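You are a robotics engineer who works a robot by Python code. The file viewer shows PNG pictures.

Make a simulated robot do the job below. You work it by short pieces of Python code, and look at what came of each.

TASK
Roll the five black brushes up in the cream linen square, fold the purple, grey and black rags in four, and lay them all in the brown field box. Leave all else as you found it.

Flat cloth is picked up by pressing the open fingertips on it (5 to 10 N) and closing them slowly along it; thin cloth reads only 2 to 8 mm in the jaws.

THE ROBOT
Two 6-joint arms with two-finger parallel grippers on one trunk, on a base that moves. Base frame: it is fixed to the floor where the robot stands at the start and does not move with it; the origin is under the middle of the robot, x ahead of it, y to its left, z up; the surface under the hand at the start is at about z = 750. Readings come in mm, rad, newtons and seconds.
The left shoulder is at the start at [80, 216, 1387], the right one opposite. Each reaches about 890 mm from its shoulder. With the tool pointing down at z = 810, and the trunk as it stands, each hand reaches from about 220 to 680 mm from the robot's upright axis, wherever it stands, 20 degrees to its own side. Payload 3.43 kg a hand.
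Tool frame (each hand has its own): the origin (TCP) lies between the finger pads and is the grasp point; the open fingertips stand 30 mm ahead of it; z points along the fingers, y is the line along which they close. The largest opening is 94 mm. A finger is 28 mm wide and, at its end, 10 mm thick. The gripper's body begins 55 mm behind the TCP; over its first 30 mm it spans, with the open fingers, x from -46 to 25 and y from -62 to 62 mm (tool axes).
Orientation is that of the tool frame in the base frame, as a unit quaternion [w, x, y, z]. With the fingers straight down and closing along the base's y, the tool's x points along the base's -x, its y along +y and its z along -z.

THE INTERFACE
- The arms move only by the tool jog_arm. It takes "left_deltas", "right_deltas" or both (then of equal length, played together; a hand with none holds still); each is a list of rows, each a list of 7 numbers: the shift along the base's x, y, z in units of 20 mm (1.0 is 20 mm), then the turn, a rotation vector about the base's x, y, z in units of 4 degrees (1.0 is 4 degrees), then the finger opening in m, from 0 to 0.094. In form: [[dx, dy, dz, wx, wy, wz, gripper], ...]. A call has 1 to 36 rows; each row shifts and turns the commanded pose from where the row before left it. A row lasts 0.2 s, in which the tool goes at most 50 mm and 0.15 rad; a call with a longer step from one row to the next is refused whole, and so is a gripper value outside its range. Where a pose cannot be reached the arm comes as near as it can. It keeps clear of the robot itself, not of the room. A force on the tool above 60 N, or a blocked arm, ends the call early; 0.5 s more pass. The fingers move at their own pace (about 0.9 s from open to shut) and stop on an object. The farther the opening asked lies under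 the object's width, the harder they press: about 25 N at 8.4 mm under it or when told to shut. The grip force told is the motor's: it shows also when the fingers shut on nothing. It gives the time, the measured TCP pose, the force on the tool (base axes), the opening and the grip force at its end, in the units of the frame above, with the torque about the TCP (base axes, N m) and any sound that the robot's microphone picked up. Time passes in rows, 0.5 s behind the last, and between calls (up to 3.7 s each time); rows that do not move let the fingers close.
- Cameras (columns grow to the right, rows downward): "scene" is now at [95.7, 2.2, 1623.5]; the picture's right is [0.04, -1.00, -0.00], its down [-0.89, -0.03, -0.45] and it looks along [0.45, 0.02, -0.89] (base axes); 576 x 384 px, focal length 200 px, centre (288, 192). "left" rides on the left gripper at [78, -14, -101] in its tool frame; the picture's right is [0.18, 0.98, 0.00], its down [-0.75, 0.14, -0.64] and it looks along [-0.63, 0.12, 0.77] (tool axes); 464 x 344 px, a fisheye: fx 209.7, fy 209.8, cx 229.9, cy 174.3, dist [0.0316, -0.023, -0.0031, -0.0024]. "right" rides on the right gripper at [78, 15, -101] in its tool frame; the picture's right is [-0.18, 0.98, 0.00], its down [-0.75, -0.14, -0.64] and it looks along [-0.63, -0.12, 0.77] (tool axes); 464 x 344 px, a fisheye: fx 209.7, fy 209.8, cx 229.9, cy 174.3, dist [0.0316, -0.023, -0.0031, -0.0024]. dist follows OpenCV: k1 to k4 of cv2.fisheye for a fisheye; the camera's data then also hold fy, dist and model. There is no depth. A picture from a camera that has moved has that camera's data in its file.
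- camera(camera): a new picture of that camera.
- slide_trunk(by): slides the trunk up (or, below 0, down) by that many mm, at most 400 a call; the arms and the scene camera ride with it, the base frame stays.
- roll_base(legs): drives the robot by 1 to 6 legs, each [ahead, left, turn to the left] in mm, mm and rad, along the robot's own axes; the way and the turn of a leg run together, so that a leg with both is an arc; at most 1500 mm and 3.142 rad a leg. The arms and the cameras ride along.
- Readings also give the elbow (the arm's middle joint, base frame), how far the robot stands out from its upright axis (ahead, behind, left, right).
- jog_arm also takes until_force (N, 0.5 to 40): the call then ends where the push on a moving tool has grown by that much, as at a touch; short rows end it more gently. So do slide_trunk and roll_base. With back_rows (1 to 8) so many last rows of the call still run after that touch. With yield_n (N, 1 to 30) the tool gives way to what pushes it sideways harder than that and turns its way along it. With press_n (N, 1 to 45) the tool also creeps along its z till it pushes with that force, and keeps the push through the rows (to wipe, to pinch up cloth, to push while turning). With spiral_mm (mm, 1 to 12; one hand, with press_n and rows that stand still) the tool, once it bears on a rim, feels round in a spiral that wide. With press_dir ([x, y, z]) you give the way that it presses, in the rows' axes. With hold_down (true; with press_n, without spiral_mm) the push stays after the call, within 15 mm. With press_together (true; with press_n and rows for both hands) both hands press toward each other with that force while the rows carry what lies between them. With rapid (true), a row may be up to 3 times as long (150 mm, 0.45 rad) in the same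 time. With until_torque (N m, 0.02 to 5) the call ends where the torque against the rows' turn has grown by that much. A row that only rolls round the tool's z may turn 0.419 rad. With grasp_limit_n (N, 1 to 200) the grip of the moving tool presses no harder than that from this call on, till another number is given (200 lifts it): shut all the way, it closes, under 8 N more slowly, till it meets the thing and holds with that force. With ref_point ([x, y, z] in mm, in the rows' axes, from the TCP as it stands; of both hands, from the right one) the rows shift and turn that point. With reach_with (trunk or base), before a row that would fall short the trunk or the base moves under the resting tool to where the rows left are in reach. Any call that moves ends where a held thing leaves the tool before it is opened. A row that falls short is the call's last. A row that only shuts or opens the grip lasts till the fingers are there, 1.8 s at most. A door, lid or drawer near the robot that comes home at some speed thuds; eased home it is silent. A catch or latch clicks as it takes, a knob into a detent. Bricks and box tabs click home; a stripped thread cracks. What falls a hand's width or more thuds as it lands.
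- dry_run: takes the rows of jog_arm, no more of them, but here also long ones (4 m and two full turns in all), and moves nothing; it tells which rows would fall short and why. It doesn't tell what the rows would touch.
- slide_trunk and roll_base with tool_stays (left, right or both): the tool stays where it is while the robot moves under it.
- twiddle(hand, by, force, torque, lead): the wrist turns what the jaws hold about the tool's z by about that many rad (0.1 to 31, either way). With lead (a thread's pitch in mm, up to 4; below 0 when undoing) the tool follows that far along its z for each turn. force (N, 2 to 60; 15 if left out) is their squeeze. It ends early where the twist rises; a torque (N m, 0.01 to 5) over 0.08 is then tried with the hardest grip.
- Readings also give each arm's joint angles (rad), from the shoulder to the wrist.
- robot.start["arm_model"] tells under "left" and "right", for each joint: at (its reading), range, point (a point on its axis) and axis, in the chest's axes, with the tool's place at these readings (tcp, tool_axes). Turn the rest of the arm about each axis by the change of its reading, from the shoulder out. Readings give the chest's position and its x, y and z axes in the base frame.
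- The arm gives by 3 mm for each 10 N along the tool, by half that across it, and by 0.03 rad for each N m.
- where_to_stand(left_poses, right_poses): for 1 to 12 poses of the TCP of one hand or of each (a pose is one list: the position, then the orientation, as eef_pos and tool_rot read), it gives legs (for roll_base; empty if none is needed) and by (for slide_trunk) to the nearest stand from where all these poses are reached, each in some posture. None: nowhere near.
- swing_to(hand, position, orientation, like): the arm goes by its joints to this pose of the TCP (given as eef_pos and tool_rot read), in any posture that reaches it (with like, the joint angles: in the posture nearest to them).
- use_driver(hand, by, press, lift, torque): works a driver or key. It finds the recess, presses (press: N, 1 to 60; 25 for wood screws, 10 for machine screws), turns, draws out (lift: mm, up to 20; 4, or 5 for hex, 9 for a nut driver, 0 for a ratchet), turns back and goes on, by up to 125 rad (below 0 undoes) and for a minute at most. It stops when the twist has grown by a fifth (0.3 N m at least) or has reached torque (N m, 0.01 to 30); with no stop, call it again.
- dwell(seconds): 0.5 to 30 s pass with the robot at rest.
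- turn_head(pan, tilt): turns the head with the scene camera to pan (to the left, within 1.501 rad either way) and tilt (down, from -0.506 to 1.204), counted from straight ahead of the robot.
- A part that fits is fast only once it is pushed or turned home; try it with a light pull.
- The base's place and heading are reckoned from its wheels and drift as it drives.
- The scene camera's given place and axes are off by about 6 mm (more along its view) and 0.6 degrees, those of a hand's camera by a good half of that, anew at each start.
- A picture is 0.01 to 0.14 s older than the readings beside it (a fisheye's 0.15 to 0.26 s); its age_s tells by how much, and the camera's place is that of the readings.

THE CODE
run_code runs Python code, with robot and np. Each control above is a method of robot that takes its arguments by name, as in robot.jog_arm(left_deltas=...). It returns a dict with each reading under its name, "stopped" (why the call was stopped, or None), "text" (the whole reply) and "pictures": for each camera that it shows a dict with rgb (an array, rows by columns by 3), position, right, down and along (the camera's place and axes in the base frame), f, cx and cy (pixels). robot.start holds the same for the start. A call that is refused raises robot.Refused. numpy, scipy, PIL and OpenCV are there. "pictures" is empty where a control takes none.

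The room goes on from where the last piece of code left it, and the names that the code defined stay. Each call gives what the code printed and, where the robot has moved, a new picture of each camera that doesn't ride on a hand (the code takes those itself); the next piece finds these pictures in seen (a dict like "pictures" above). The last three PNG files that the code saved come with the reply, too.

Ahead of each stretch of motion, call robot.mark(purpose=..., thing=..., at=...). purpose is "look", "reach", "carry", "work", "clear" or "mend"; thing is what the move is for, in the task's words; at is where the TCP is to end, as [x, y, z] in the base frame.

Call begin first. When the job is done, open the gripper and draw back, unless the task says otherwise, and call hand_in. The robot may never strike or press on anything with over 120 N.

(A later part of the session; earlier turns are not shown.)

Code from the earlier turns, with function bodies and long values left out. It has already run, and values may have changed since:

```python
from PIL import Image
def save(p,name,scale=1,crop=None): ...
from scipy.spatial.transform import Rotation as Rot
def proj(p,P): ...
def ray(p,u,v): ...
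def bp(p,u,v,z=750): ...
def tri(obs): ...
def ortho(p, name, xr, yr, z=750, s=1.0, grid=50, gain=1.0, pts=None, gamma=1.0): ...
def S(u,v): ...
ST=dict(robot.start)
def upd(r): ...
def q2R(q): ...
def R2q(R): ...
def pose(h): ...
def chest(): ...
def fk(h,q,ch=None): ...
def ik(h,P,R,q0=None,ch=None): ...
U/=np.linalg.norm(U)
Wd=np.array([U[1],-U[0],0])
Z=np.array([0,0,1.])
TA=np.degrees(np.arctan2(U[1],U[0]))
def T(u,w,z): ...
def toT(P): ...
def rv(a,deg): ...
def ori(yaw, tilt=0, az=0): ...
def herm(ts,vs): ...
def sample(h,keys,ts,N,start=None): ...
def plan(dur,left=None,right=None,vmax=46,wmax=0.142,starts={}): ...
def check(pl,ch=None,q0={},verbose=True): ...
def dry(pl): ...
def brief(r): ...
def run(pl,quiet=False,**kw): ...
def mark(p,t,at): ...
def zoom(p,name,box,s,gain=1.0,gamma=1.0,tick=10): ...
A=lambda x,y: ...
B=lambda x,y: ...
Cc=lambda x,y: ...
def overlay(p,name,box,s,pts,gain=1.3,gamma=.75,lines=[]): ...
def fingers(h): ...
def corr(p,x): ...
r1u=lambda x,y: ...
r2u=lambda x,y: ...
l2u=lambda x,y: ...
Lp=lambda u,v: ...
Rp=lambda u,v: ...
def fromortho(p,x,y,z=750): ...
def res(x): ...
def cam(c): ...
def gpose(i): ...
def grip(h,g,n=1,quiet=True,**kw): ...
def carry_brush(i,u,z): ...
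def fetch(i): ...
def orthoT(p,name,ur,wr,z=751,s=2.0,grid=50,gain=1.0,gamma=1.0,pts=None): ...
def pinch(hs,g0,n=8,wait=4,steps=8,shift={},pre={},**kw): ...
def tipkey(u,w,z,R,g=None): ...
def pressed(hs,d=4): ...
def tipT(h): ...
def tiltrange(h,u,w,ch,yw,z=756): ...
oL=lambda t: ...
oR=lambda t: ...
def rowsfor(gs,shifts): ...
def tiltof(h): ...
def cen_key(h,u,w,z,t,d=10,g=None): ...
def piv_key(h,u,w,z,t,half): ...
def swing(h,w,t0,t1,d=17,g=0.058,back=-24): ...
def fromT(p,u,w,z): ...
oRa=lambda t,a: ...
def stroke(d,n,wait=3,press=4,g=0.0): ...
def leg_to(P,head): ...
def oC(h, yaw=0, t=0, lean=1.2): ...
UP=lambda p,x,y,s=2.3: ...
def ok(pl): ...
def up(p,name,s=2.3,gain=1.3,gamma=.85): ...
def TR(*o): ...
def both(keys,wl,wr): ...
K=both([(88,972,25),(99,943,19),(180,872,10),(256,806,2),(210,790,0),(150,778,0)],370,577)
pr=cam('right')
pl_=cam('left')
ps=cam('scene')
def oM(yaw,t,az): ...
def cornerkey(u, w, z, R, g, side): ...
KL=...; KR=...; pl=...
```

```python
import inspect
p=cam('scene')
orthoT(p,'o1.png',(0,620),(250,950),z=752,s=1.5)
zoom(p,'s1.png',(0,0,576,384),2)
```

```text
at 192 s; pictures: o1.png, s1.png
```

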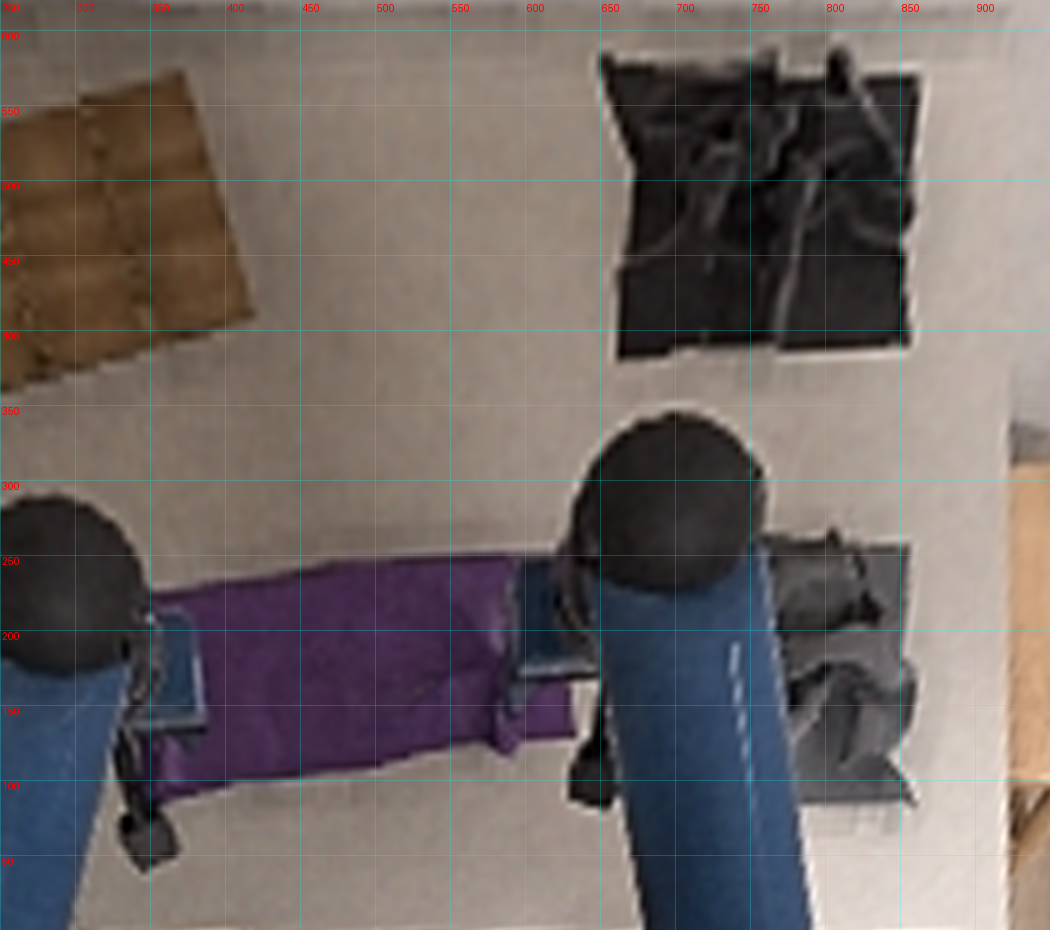

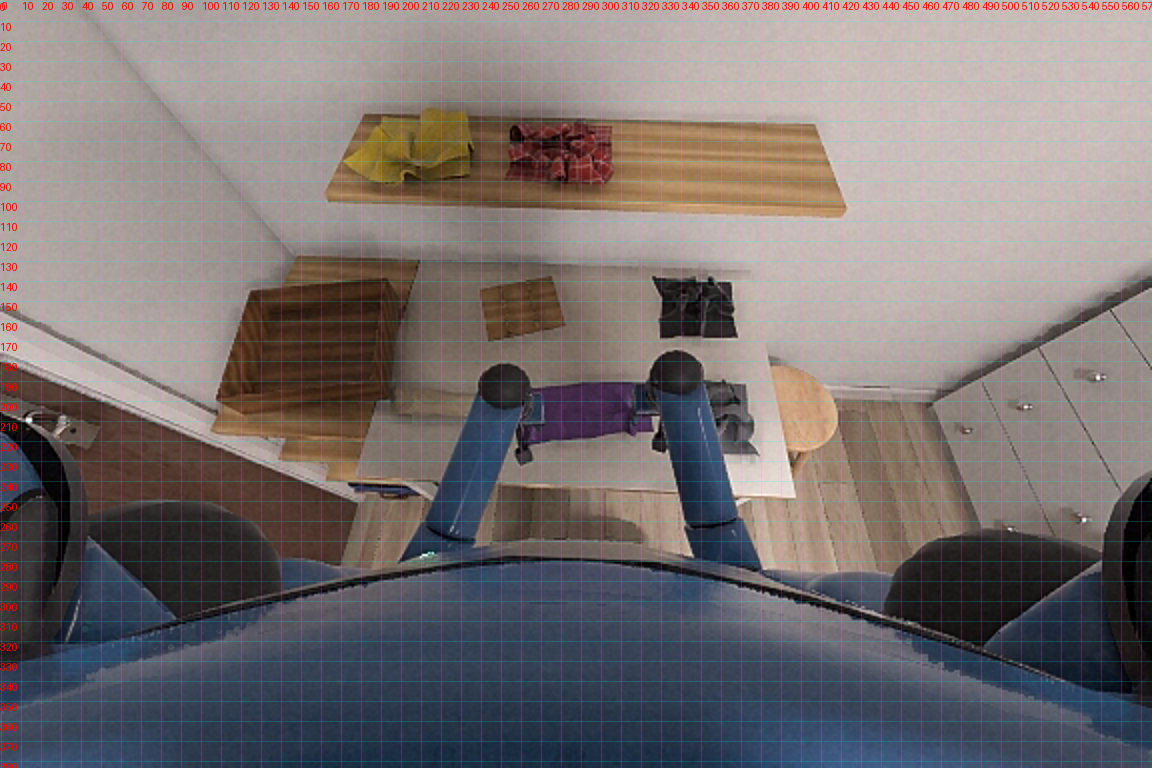

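```python
pl_=cam('left'); pr_=cam('right')
up(pl_,'l.png'); up(pr_,'r.png')
a=orthoT(pl_,None,(40,320),(280,500),z=754,s=2.5,gain=1.4); b=orthoT(pr_,None,(40,320),(480,700),z=754,s=2.5,gain=1.4)
im=Image.new('RGB',(a.width+b.width,a.height)); im.paste(a,(0,0)); im.paste(b,(a.width,0)); im.save('o.png')
```

```text
at 192 s; pictures: l.png, r.png, o.png
```

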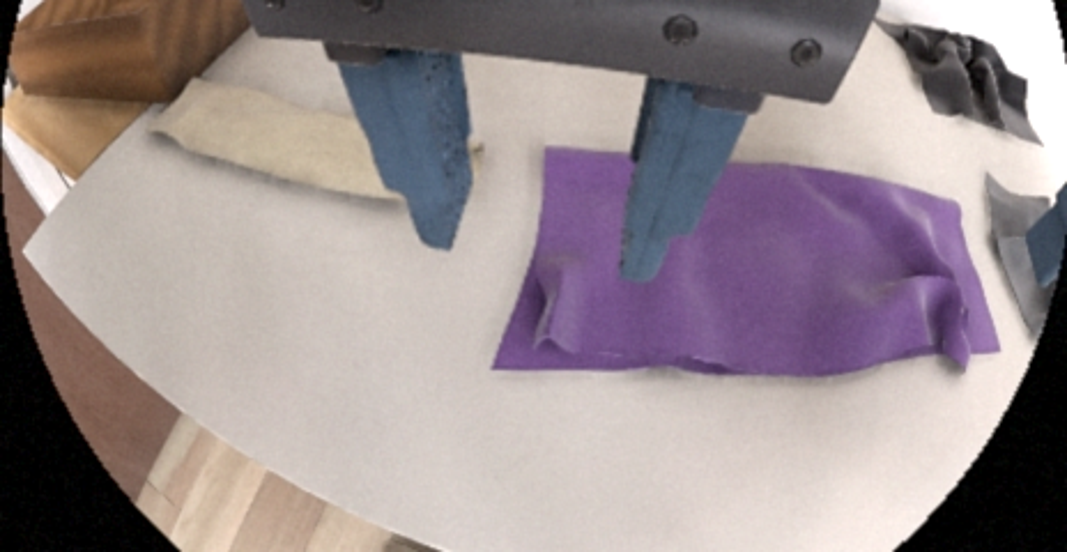

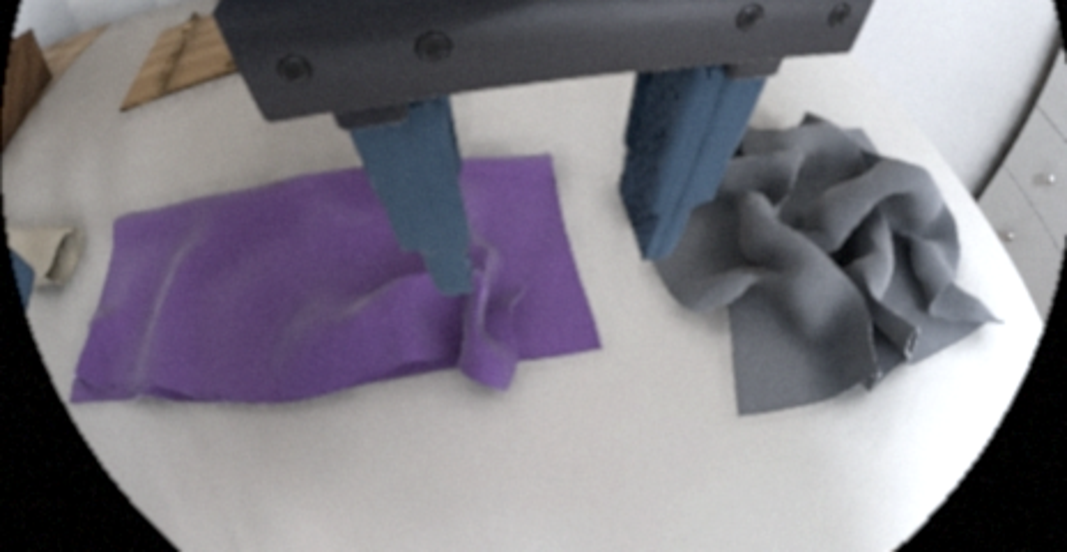

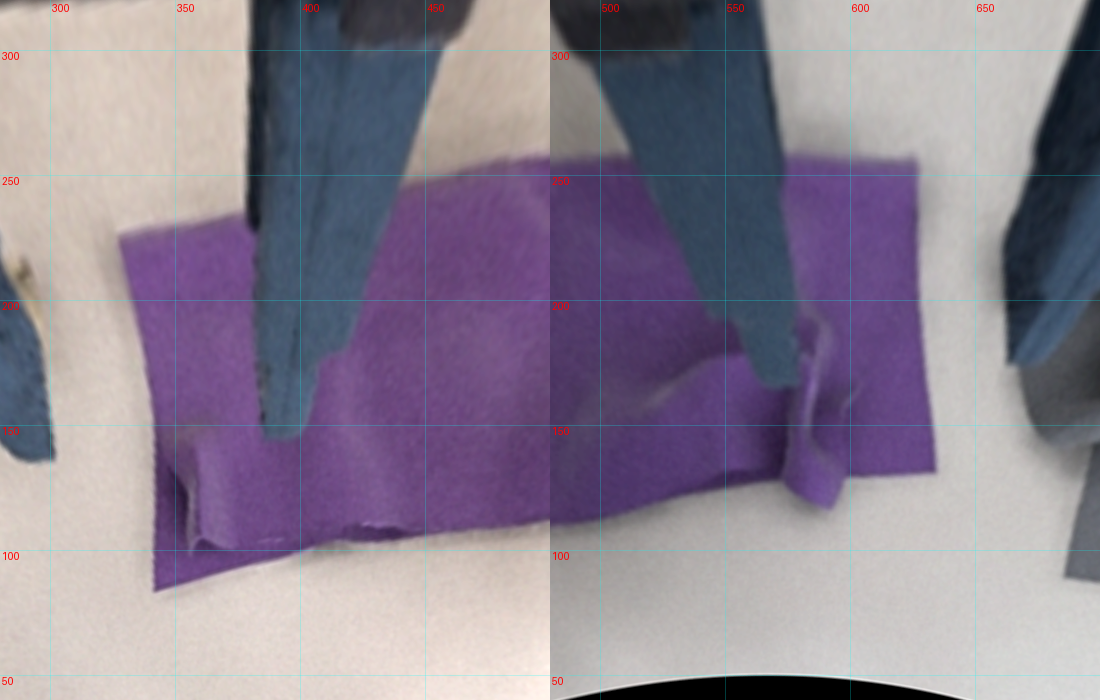

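```python
for (ul,tl,ur_,tr) in [(122,18,240,0),(122,20,238,0),(122,14,238,-6),(122,12,238,-10),(122,16,238,-4),(124,22,238,0)]:
    KL=[cornerkey(ul-7,440,820,oM(4,tl+4,4),.07,1), cornerkey(ul,486,750,oM(4,tl,4),.07,1)]
    KR=[tipkey(230,570,840,oM(100,tr,0),.07), tipkey(ur_,478,750,oM(184,tr,4),.07)]
    pl=plan([14,12],left=KL,right=KR)
    t=robot.dry_run(**{h+'_deltas':o[0][:36] for h,o in pl.items()})['text']; print(ul,tl,ur_,tr,len(pl['left'][0]),t[:400]); print()
```

```text
122 18 240 0 30 every row is in reach

122 20 238 0 30 every row is in reach

122 14 238 -6 30 right hand would fall short: row 27 (row 27: the arm would meet the other arm; short by 3.0 mm and 0.035 rad; another posture of the arm reaches the last pose; with reach_with the robot looks for a place from which the rows are in reach)

122 12 238 -10 30 right hand would fall short: row 28, 29 (row 28: the arm would meet the other arm; short by 4.0 mm and 0.035 rad; another posture of the arm reaches the last pose; with reach_with the robot looks for a place from which the rows are in reach)

122 16 238 -4 30 left hand would fall short: row 27 (row 27: the arm would meet the other arm; short by 5.0 mm and 0.0 rad; another posture of the arm reaches the last pose; with reach_with the robot looks for a place from which the rows are in reach)

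124 22 238 0 30 right hand would fall short: row 29 (row 29: the arm would meet the other arm; short by 5.0 mm and 0.035 rad; another posture of the arm reaches the last pose; with reach_with the robot looks for a place from which the rows are in reach)
at 192 s; pictures: scene
```

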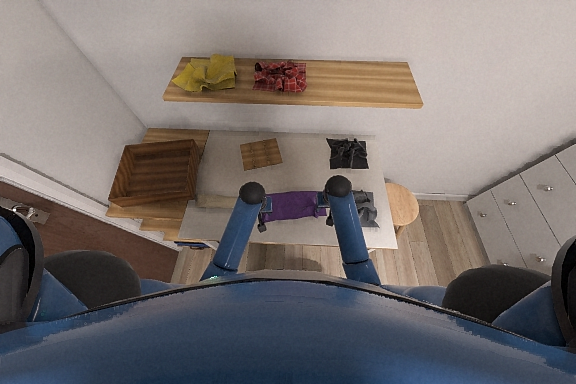

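```python
KL=[cornerkey(112,440,825,oM(4,22,4),.07,1), cornerkey(120,485,762,oM(4,18,4),.07,1)]
KR=[tipkey(230,570,840,oM(100,0,0),.07), tipkey(241,478,766,oM(184,0,4),.07)]
pl=plan([12,10],left=KL,right=KR); check(pl); ok(pl)
mark('reach','purple rag',KL[-1][0]); r=run(pl)
pl_=cam('left'); pr_=cam('right'); up(pl_,'l.png'); up(pr_,'r.png')
print(tipT('left'),tipT('right'))
```

```text
left rows 31 ikerr 0.0 shelf 257 elbow z 1003 maxdq 0.03 q5min 1.41 qend [-0.7  -0.    0.    1.64 -0.22 -1.41  0.77]
right rows 31 ikerr 0.0 shelf 98 elbow z 1003 maxdq 0.13 q5min 1.52 qend [-0.44  0.43  0.    1.09 -0.   -1.52 -2.77]
left hand would fall short: row 28 (row 28: the arm would meet the other arm; short by 6.0 mm and 0.0 rad; another posture of the arm reaches the last pose; with reach_with the robot looks for a place from which the rows are in reach)
Traceback (most recent call last):
  File "code70", line 3, in <module>
    pl=plan([12,10],left=KL,right=KR); check(pl); ok(pl)
                                                  ~~^^^^
  File "code61", line 5, in ok
    t=robot.dry_run(**{h+'_deltas':o[0][:36] for h,o in pl.items()})['text']; print(t); assert 'every row' in t
                                                                                               ^^^^^^^^^^^^^^^^
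AssertionError
at 192 s; pictures: scene
```

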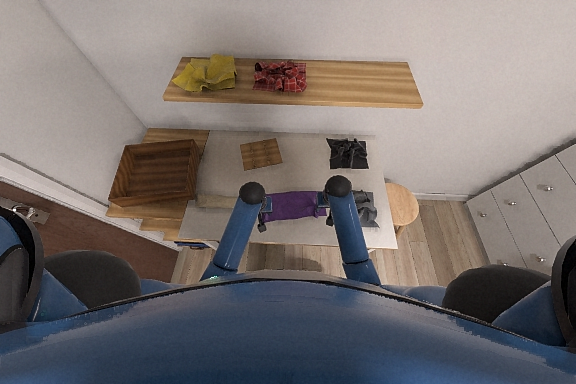

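```python
KL=[cornerkey(106,420,835,oM(4,20,4),.07,1),cornerkey(114,470,790,oM(4,20,4),.07,1), cornerkey(120,485,760,oM(4,18,4),.07,1)]
KR=[tipkey(215,580,845,oM(95,2,0),.07), tipkey(248,505,797,oM(172,0,4),.07), tipkey(241,478,764,oM(184,0,4),.07)]
pl=plan([12,11,5],left=KL,right=KR); check(pl); ok(pl)
mark('reach','purple rag',KL[-1][0]); r=run(pl)
pl_=cam('left'); pr_=cam('right'); up(pl_,'l.png'); up(pr_,'r.png')
print(tipT('left'),tipT('right'))
```

```text
left rows 35 ikerr 0.0 shelf 257 elbow z 1003 maxdq 0.03 q5min 1.41 qend [-0.7  -0.    0.    1.64 -0.22 -1.41  0.78]
right rows 35 ikerr 0.0 shelf 97 elbow z 1003 maxdq 0.14 q5min 1.51 qend [-0.44  0.43  0.    1.08 -0.   -1.51 -2.77]
right hand would fall short: row 33 (row 33: the arm would meet the other arm; short by 8.0 mm and 0.035 rad; another posture of the arm reaches the last pose; with reach_with the robot looks for a place from which the rows are in reach)
Traceback (most recent call last):
  File "code71", line 3, in <module>
    pl=plan([12,11,5],left=KL,right=KR); check(pl); ok(pl)
                                                    ~~^^^^
  File "code61", line 5, in ok
    t=robot.dry_run(**{h+'_deltas':o[0][:36] for h,o in pl.items()})['text']; print(t); assert 'every row' in t
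                                                                                               ^^^^^^^^^^^^^^^^
AssertionError
at 192 s; pictures: scene
```

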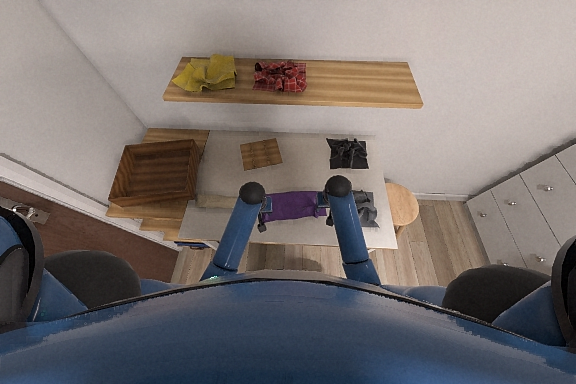

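```python
def segd(a,b,c,d):
    s=np.linspace(0,1,25)[:,None]; A=a*(1-s)+b*s; C=c*(1-s)+d*s
    return np.linalg.norm(A[:,None]-C[None],axis=2).min()
def arms(kl,kr,ch=None):
    o={}
    for h,k,q0 in(('left',kl,[-0.7,0,0,1.64,-0.22,-1.41,0.78]),('right',kr,[-0.44,0.43,0,1.08,0,-1.51,-2.77])):
        q,e=ik(h,k[0],k[1],np.array(q0),ch); pts=fk(h,q,ch)[2]; o[h]=(pts[3],pts[5],k[0]-55*k[1][:,2],q,e)
    L,R=o['left'],o['right']
    print('Lelb',toT(L[0]).round(),'Lwr',toT(L[1]).round(),'Relb',toT(R[0]).round(),'Rwr',toT(R[1]).round(),'err',round(L[4],1),round(R[4],1))
    print(' fore-fore %.0f Lhand-Rfore %.0f hand-hand %.0f'%(segd(L[0],L[1],R[0],R[1]),segd(L[1],L[2],R[0],R[1]),segd(L[1],L[2],R[1],R[2])))
for (ul,tl,ur_,tr) in [(122,18,240,0),(122,20,238,0),(122,14,238,-6),(122,12,238,-10),(122,16,238,-4),(124,22,238,0)]:
    arms(cornerkey(ul,486,750,oM(4,tl,4),.07,1),tipkey(ur_,478,750,oM(184,tr,4),.07))
```

```text
Lelb [-182.  287. 1005.] Lwr [ 63. 490. 978.] Relb [ -42.  612. 1055.] Rwr [240. 478. 985.] err 0.0 0.0
 fore-fore 78 Lhand-Rfore 78 hand-hand 131
Lelb [-187.  284. 1004.] Lwr [ 55. 491. 976.] Relb [ -44.  613. 1054.] Rwr [238. 478. 985.] err 0.0 0.0
 fore-fore 82 Lhand-Rfore 82 hand-hand 132
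Lelb [-172.  293. 1006.] Lwr [ 79. 489. 981.] Relb [ -17.  604. 1072.] Rwr [263. 476. 984.] err 0.0 0.0
 fore-fore 82 Lhand-Rfore 82 hand-hand 132
Lelb [-167.  296. 1007.] Lwr [ 87. 488. 983.] Relb [   4.  597. 1089.] Rwr [279. 475. 981.] err 0.0 0.0
 fore-fore 89 Lhand-Rfore 89 hand-hand 135
Lelb [-177.  290. 1006.] Lwr [ 71. 490. 980.] Relb [ -26.  607. 1065.] Rwr [254. 477. 984.] err 0.0 0.0
 fore-fore 82 Lhand-Rfore 82 hand-hand 132
Lelb [-190.  281. 1004.] Lwr [ 49. 491. 973.] Relb [ -44.  613. 1054.] Rwr [238. 478. 985.] err 0.0 0.0
 fore-fore 86 Lhand-Rfore 86 hand-hand 133
at 192 s; pictures: none, as the robot has not moved
```

```python
def rigid(keys0,c0,u,w,z,yaw,tilt):
    # keys0: dict hand->(P,R); c0: pivot (base frame); the pair is turned by yaw about z, then leaned (wrist toward the robot) by tilt, pivot put at u,w,z
    Q=rv(np.cross(U,Z),tilt)@rv(Z,yaw)
    return {h:(T(u,w,z)+Q@(P-c0),Q@R) for h,(P,R) in keys0.items()}
def rows_between(start,keys,g=0.05):
    P,R=start; out=[]
    for k in keys:
        out.append(list((k[0]-P)/20)+list(np.degrees(Rot.from_matrix(k[1]@R.T).as_rotvec())/4)+[g]); P,R=k[0],k[1]
    return [[float(x) for x in r] for r in out]
def dry(KL,KR,shift=np.zeros(3)):
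    d={}
    for h,K in(('left',KL),('right',KR)):
        if K: d[h+'_deltas']=rows_between(pose(h),[(k[0]-shift,k[1]) for k in K])
    return robot.dry_run(**d)['text']
for dw in (120,150,180):
  for wf in (380,):
    k0={'left':cornerkey(121,486,750,oM(4,16,4),.07,1)[:2],'right':tipkey(240,478,750,oM(184,0,4),.07)[:2]}
    c0=T(184,482,750)
    path=[(184,482,790,0,0),(200,475,860,-10,0),(240,450,900,-45,0),(290,410,900,-85,5),(290,wf,895,-94,12),(220,wf,865,-94,28),(140,wf,810,-94,40),(80,wf,770,-94,45)]
    KL=[cornerkey(100,420,835,oM(4,20,4),.07,1),cornerkey(110,470,790,oM(4,20,4),.07,1),k0['left']]
    KR=[tipkey(215,580,845,oM(95,2,0),.07), tipkey(248,505,797,oM(172,0,4),.07),k0['right']]
    for q in path:
        k=rigid(k0,c0,*q); KL.append(k['left']); KR.append(k['right'])
    print(dw,wf,dry(KL,KR,dw*Wd)[:600])
```

```text
120 380 left hand would fall short: row 11 (row 11: the arm would meet the robot's body; short by 78.0 mm and 0.105 rad; no clear posture reaches the last pose from here; it does with the base 100.0 mm ahead and 0.0 to the left; it does with the tool turned by [0.175, 0.489, -0.105] rad about the base axes; with reach_with the robot looks for a place from which the rows are in reach)
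right hand would fall short: row 10, 11 (row 10: the arm would meet the robot's body; short by 37.0 mm and 0.07 rad; no clear posture reaches the last pose from here; it does with the base 0.0 mm ahead and 200.0 to the le
150 380 left hand would fall short: row 11 (row 11: the arm would meet the robot's body; short by 78.0 mm and 0.105 rad; no clear posture reaches the last pose from here; it does with the base -71.0 mm ahead and 71.0 to the left; it does with the tool turned by [0.175, 0.489, -0.105] rad about the base axes; with reach_with the robot looks for a place from which the rows are in reach)
right hand would fall short: row 3, 10, 11 (row 3: the arm is stretched; short by 18.0 mm and 0.07 rad; no clear posture reaches the last pose from here; it does with the base 0.0 mm ahead and 200.0 to the left; with rea
180 380 left hand would fall short: row 11 (row 11: the arm would meet the robot's body; short by 69.0 mm and 0.087 rad; no clear posture reaches the last pose from here; it does with the base -71.0 mm ahead and 71.0 to the left; it does with the tool turned by [-0.192, 0.017, -0.192] rad about the base axes; with reach_with the robot looks for a place from which the rows are in reach)
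right hand would fall short: row 3, 4, 10, 11 (row 3: the arm is stretched; short by 44.0 mm and 0.175 rad; no clear posture reaches the last pose from here; it does with the base 0.0 mm ahead and 200.0 to the left; wit
at 192 s; pictures: scene
```

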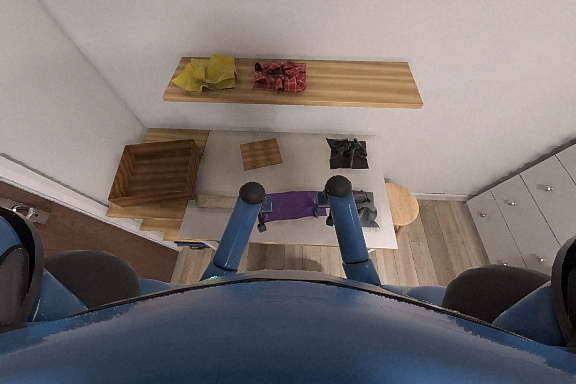

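```python
import re
def short(t): return ' | '.join(re.findall(r'(?:left|right) hand would fall short: row [\d, ]+\(row \d+: [^;]*; short by [\d.]+ mm',t)) or t[:40]
for dw in (0,60,90):
  for wf,ue,te in ((385,110,25),(385,140,30),(385,170,35)):
    k0={'left':cornerkey(121,486,750,oM(4,18,4),.07,1)[:2],'right':tipkey(240,478,750,oM(184,0,4),.07)[:2]}
    c0=T(184,482,750)
    path=[(184,482,790,0,0),(200,475,860,-10,0),(240,450,900,-45,0),(290,410,900,-85,5),(ue+180,wf,895,-94,12),(ue+120,wf,865,-94,te-8),(ue+50,wf,810,-94,te-3),(ue,wf,765,-94,te)]
    KL=[cornerkey(100,420,835,oM(4,20,4),.07,1),cornerkey(110,470,790,oM(4,20,4),.07,1),k0['left']]
    KR=[tipkey(215,580,845,oM(95,2,0),.07), tipkey(248,505,797,oM(172,0,4),.07),k0['right']]
    for q in path:
        k=rigid(k0,c0,*q); KL.append(k['left']); KR.append(k['right'])
    print(dw,wf,ue,te,short(dry(KL,KR,dw*Wd)))
```

```text
0 385 110 25 left hand would fall short: row 3, 4 (row 3: the arm would meet the other arm; short by 21.0 mm | right hand would fall short: row 3, 4 (row 3: the arm would meet the other arm; short by 9.0 mm
0 385 140 30 left hand would fall short: row 3, 4 (row 3: the arm would meet the other arm; short by 21.0 mm | right hand would fall short: row 3, 4 (row 3: the arm would meet the other arm; short by 9.0 mm
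0 385 170 35 left hand would fall short: row 3, 4 (row 3: the arm would meet the other arm; short by 21.0 mm | right hand would fall short: row 3, 4 (row 3: the arm would meet the other arm; short by 9.0 mm
60 385 110 25 every row is in reach
60 385 140 30 every row is in reach
60 385 170 35 every row is in reach
90 385 110 25 every row is in reach
90 385 140 30 every row is in reach
90 385 170 35 every row is in reach
at 192 s; pictures: scene
```

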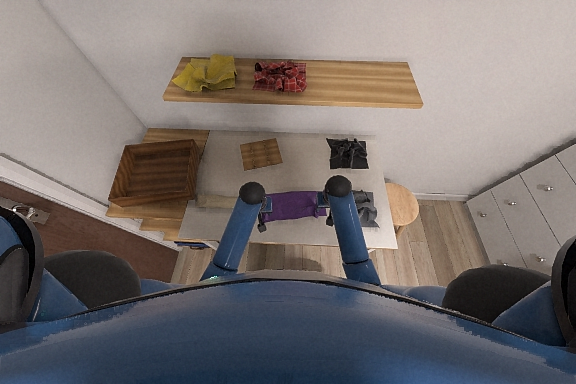

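```python
mark('reach','purple rag',pose('left')[0]+90*Wd)
r=upd(robot.roll_base(legs=[[0,-90,0]])); brief(r); print(ST['robot x, y, heading'],chest()[0])
for tl in (10,13,16):
    KL=[cornerkey(112,470,800,oM(4,tl+3,4),.07,1),cornerkey(121,486,750,oM(4,tl,4),.07,1)]
    KR=[tipkey(215,610,850,oM(95,2,0),.07), tipkey(246,505,797,oM(172,0,4),.07),tipkey(240,478,750,oM(184,0,4),.07)]
    KL=[KL[0]]+KL
    print(tl,short(dry(KL,KR)))
p=cam('scene'); orthoT(p,'o1.png',(0,420),(250,950),z=752,s=1.5)
pl_=cam('left'); up(pl_,'l.png'); orthoT(pl_,'o.png',(40,320),(300,660),z=754,s=2.5,gain=1.4)
```

```text
stopped=None t=193.9
 left T[100.4 447.6 859.2] F[1.2, 1.7, -1.9] open 49.5 gf 0.1
 right T[131.3 703.7 859. ] F[0.9, -0.8, -1.1] open 49.7 gf 0.1
[-92.8, -441.4, -0.143] [ -95.1 -442.  1367. ]
10 every row is in reach
13 every row is in reach
16 every row is in reach
at 194 s; pictures: scene, o1.png, l.png, o.png
```

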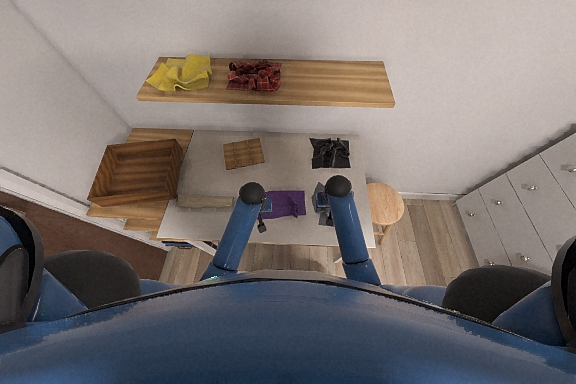

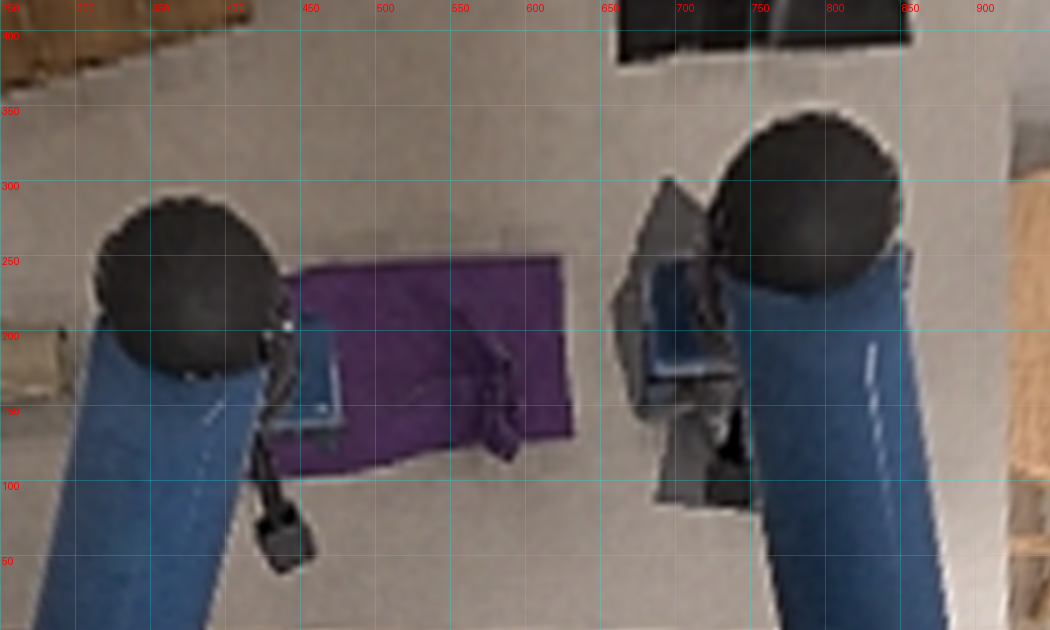

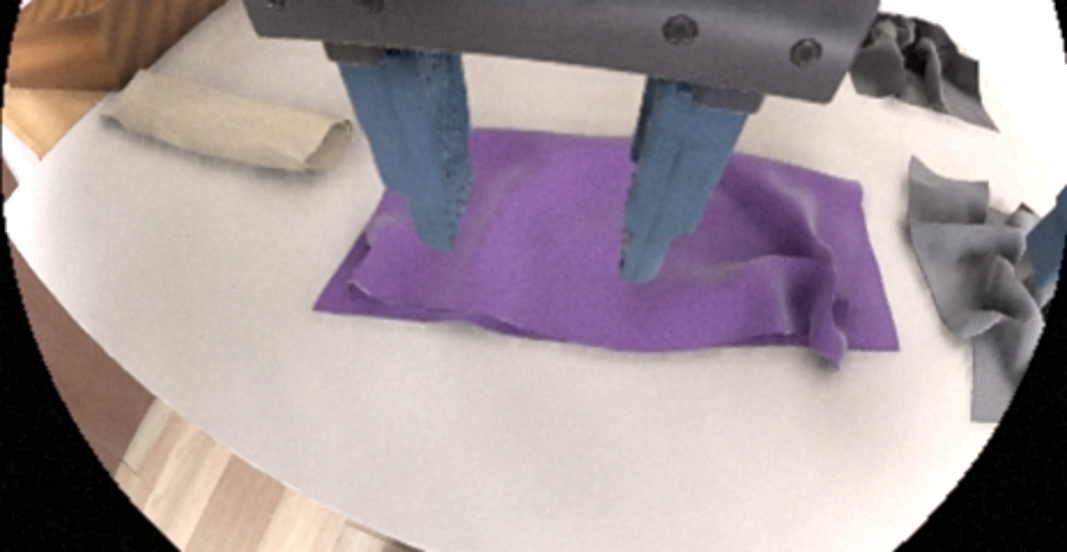

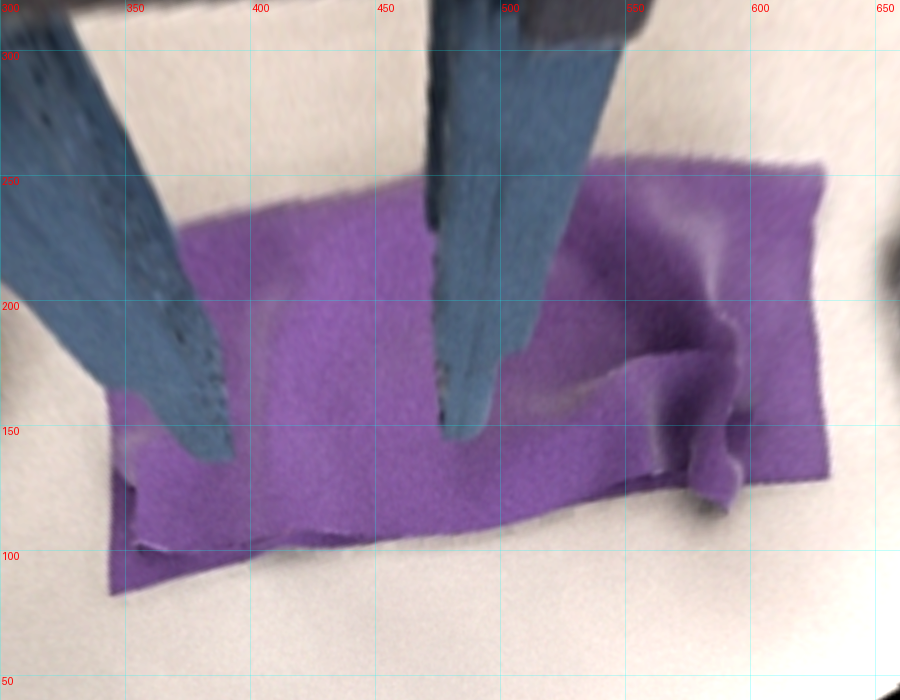

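```python
KL=[cornerkey(104,465,815,oM(5,13,5),.07,1),cornerkey(116,482,785,oM(6,14,6),.07,1),cornerkey(123,486,759,oM(6,12,6),.07,1)]
KR=[tipkey(215,620,845,oM(90,2,0),.07), tipkey(247,510,797,oM(172,0,4),.07),tipkey(241,476,763,oM(185,0,4),.07)]
pl=plan([11,11,5],left=KL,right=KR); check(pl); ok(pl)
mark('reach','purple rag',KL[-1][0]); r=run(pl)
pl_=cam('left'); pr_=cam('right'); up(pl_,'l.png'); up(pr_,'r.png')
print(tipT('left'),tipT('right'))
```

```text
left rows 35 ikerr 0.0 shelf 257 elbow z 1003 maxdq 0.02 q5min 1.47 qend [-0.43 -0.07  0.    1.72 -0.11 -1.47  0.53]
right rows 35 ikerr 0.0 shelf 98 elbow z 1003 maxdq 0.13 q5min 1.37 qend [-0.6   0.63  0.    0.74 -0.   -1.37 -2.63]
every row is in reach
stopped=None t=202.1
 left T[130.2 485.4 790.9] F[1.5, 1.1, -2.7] open 70.6 gf 0.1
 right T[240.9 477.  792.7] F[-0.1, -0.5, 0.5] open 69.7 gf 0.1
[136.34477537 484.67584285 761.53603329] [240.80489756 477.01012309 762.70005995]
at 202 s; pictures: scene, l.png, r.png
```

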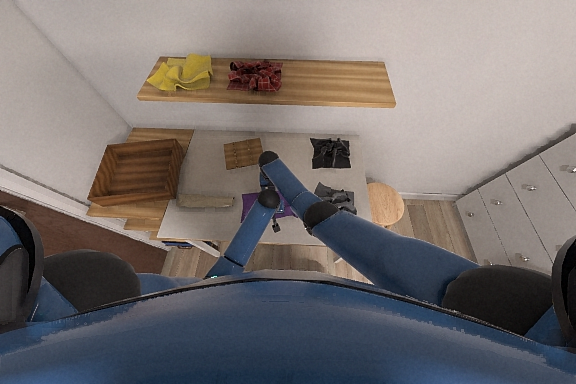

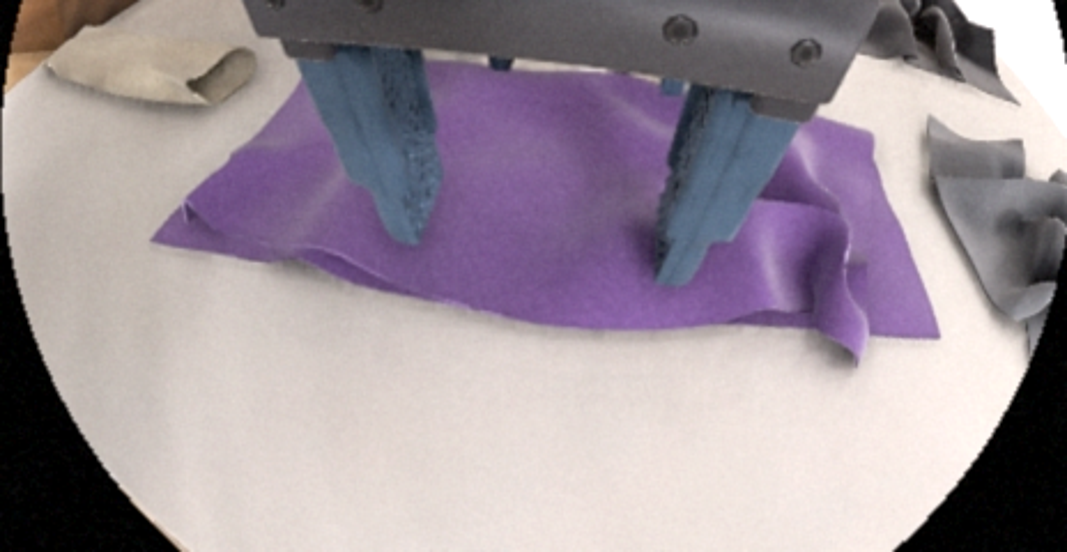

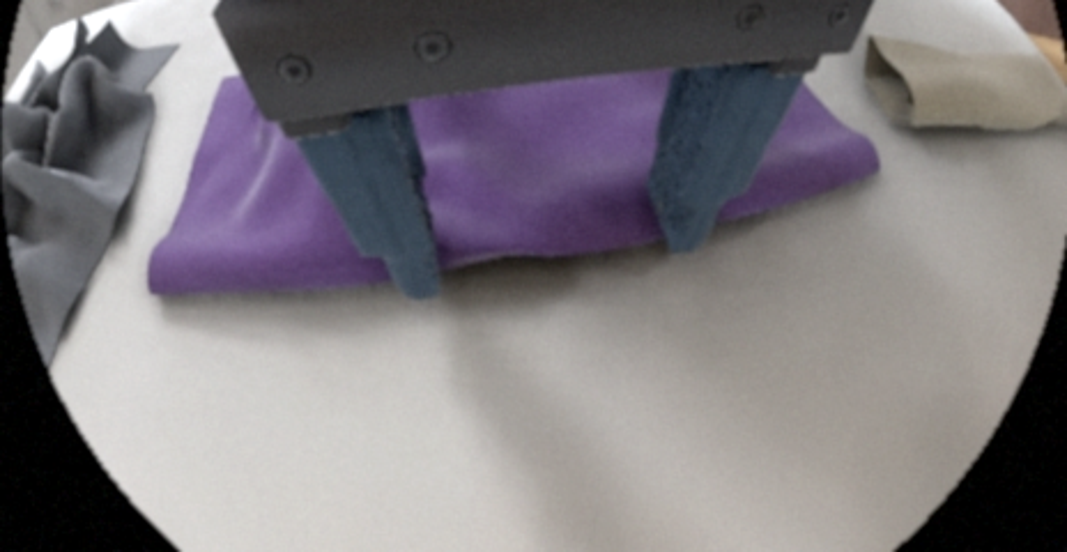

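```python
mark('work','purple rag',pose('left')[0]-8*Z)
r=pinch(['left','right'],0.07,n=8,wait=6,steps=10,pre={'right':-2*U-4*Z,'left':-2*Z})
pl_=cam('left'); pr_=cam('right'); up(pl_,'l.png'); up(pr_,'r.png')
print(tipT('left'),tipT('right'))
```

```text
stopped=None t=211.6
 left T[132.5 485.4 784.7] F[0.6, 2.3, 8.5] open 7.8 gf 8.7
 right T[238.1 476.2 782.1] F[-1.5, -0.7, 7.7] open 7.1 gf 2.1
[138.7760947  484.90237689 755.37586479] [238.16047788 475.99636188 752.10059952]
at 212 s; pictures: scene, l.png, r.png
```

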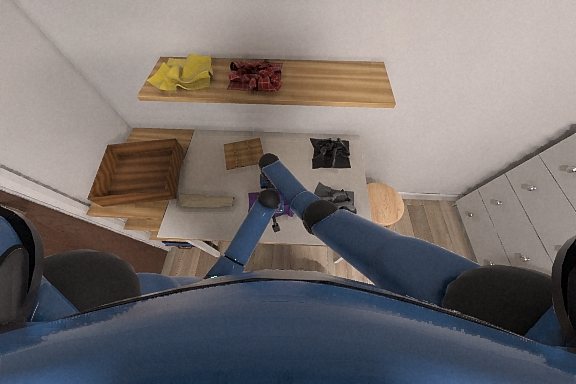

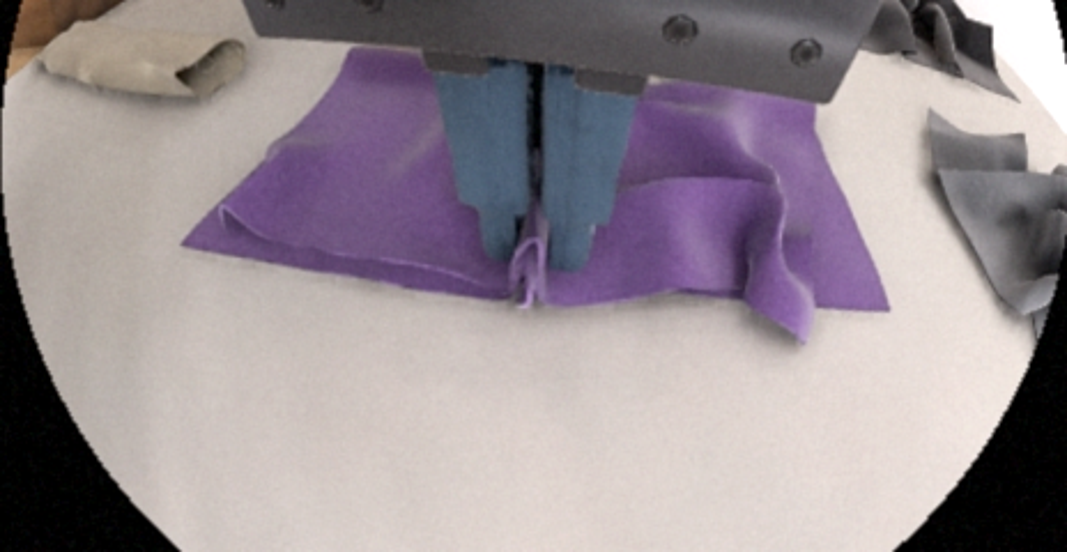

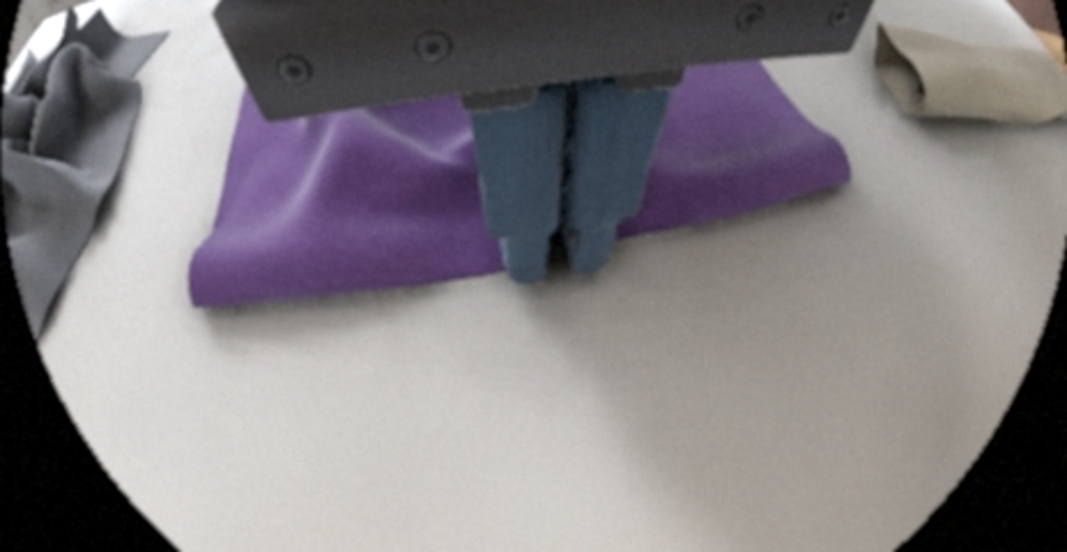

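```python
def upz(p,name,box,s=6,gain=1.3,gamma=.85):
    a=np.clip(255*(p['rgb']/255.*gain)**gamma,0,255).astype(np.uint8)
    im=Image.fromarray(a[:240]).rotate(180).crop(box); im.resize((int(im.width*s),int(im.height*s)),Image.BICUBIC).save(name)
upz(pl_,'l.png',(170,60,300,150),8); upz(pr_,'r.png',(180,60,310,150),8)
a=orthoT(pl_,'o.png',(60,260),(340,620),z=753,s=3.5,gain=1.3)
```

```text
at 212 s; pictures: l.png, r.png, o.png
```

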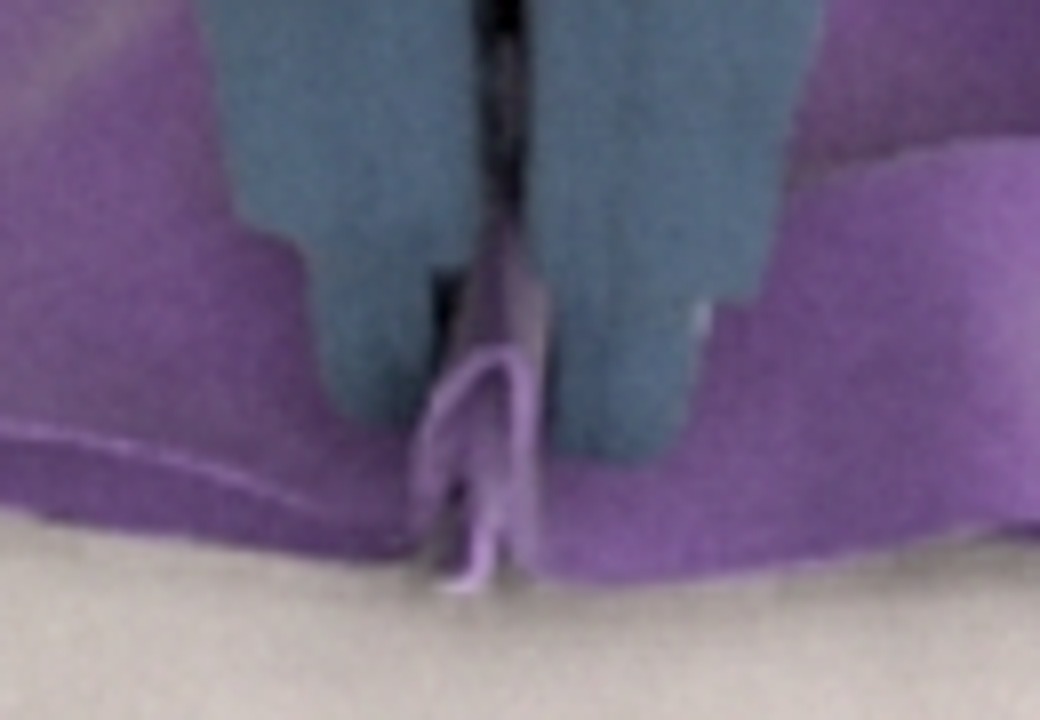

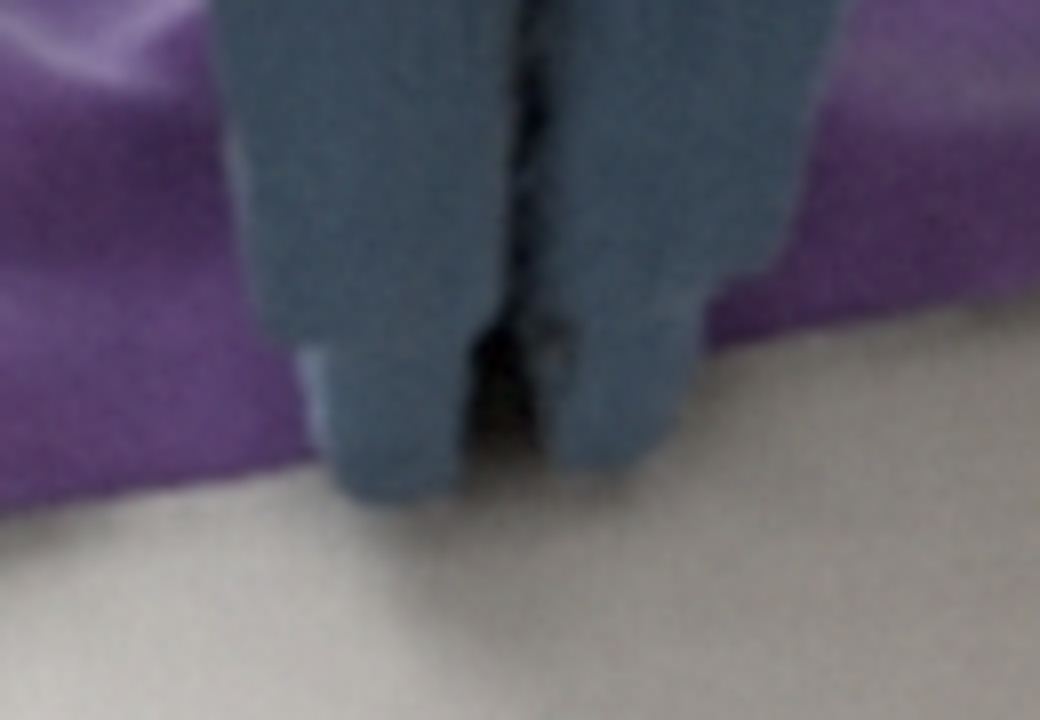

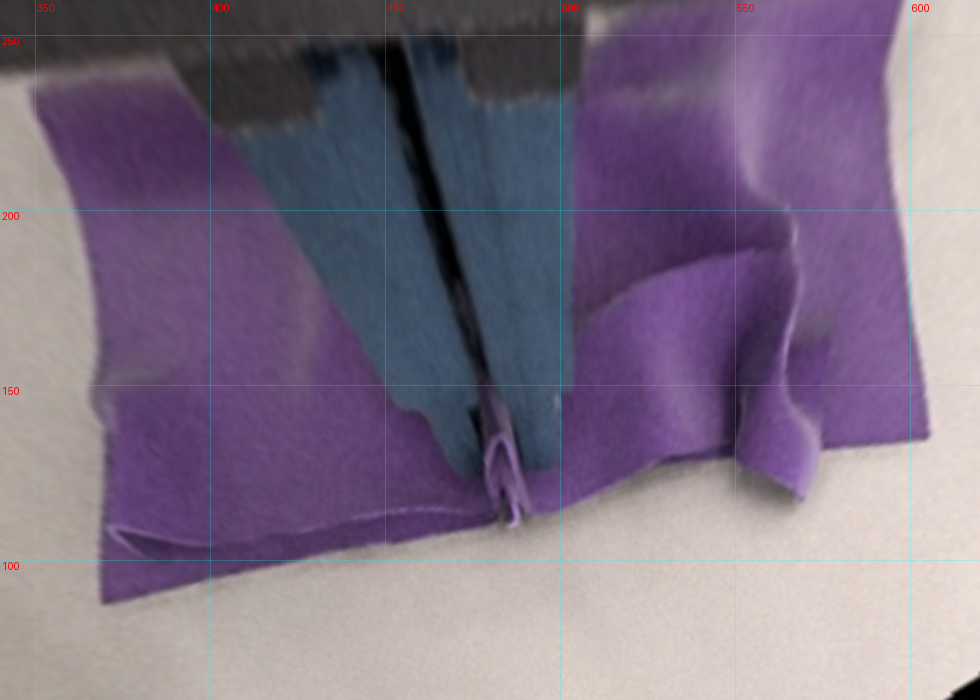

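```python
k0={h:pose(h) for h in('left','right')}
c0=T(188,480.5,751)
st=pressed(['left','right'],3)
path=[(188,480.5,775,0,0),(192,478,835,-4,0)]
ks=[rigid(k0,c0,*q) for q in path]
pl=plan([4,5],left=[k['left']+(0.0,) for k in ks],right=[k['right']+(0.0,) for k in ks],starts=st); ok(pl)
mark('work','purple rag',ks[-1]['left'][0]); r=run(pl)
pl_=cam('left'); pr_=cam('right'); up(pl_,'l.png'); up(pr_,'r.png')
print(tipT('left'),tipT('right'))
```

```text
left hand would fall short: row 3, 4, 5 (row 3: the arm would meet the other arm; short by 4.0 mm and 0.0 rad; the last pose is in reach with the trunk moved by 100.0 mm; with reach_with the robot looks for a place from which the rows are in reach)
Traceback (most recent call last):
  File "code79", line 6, in <module>
    pl=plan([4,5],left=[k['left']+(0.0,) for k in ks],right=[k['right']+(0.0,) for k in ks],starts=st); ok(pl)
                                                                                                        ~~^^^^
  File "code61", line 5, in ok
    t=robot.dry_run(**{h+'_deltas':o[0][:36] for h,o in pl.items()})['text']; print(t); assert 'every row' in t
                                                                                               ^^^^^^^^^^^^^^^^
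AssertionError
at 212 s; pictures: scene
```

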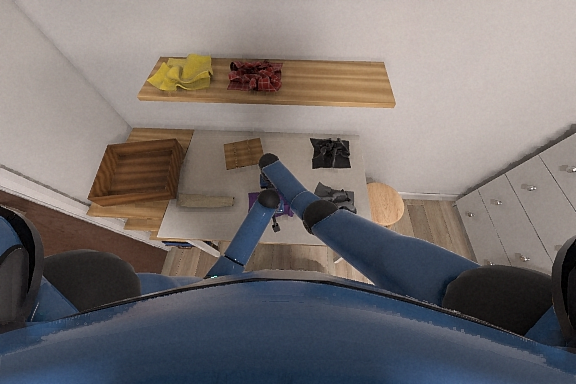

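```python
def about_tip(k,Q,d=np.zeros(3)):
    P,R=k[0],k[1]; tip=P+20*R[:,2]; R2=Q@R; return (tip-20*R2[:,2]+d,R2)
k1={'left':about_tip(k0['left'],rv(np.cross(U,Z),4),-1.5*U),'right':about_tip(k0['right'],np.eye(3),2*U)}
ks=[rigid(k1,c0,*q) for q in path]
pl=plan([4,5],left=[k['left']+(0.0,) for k in ks],right=[k['right']+(0.0,) for k in ks],starts=st); ok(pl)
mark('work','purple rag',ks[-1]['left'][0]); r=run(pl)
pl_=cam('left'); pr_=cam('right'); up(pl_,'l.png'); up(pr_,'r.png')
print(tipT('left'),tipT('right'))
```

```text
every row is in reach
stopped=None t=213.9
 left T[132.8 478.9 866.3] F[-0.3, 0.6, -3.6] open 6.4 gf 5.0
 right T[244.7 477.7 864.9] F[0.3, 0.4, -1.3] open 3.5 gf 23.4
[141.19084366 478.82386381 837.48396632] [244.75653628 477.66469682 834.90006003]
at 214 s; pictures: scene, l.png, r.png
```

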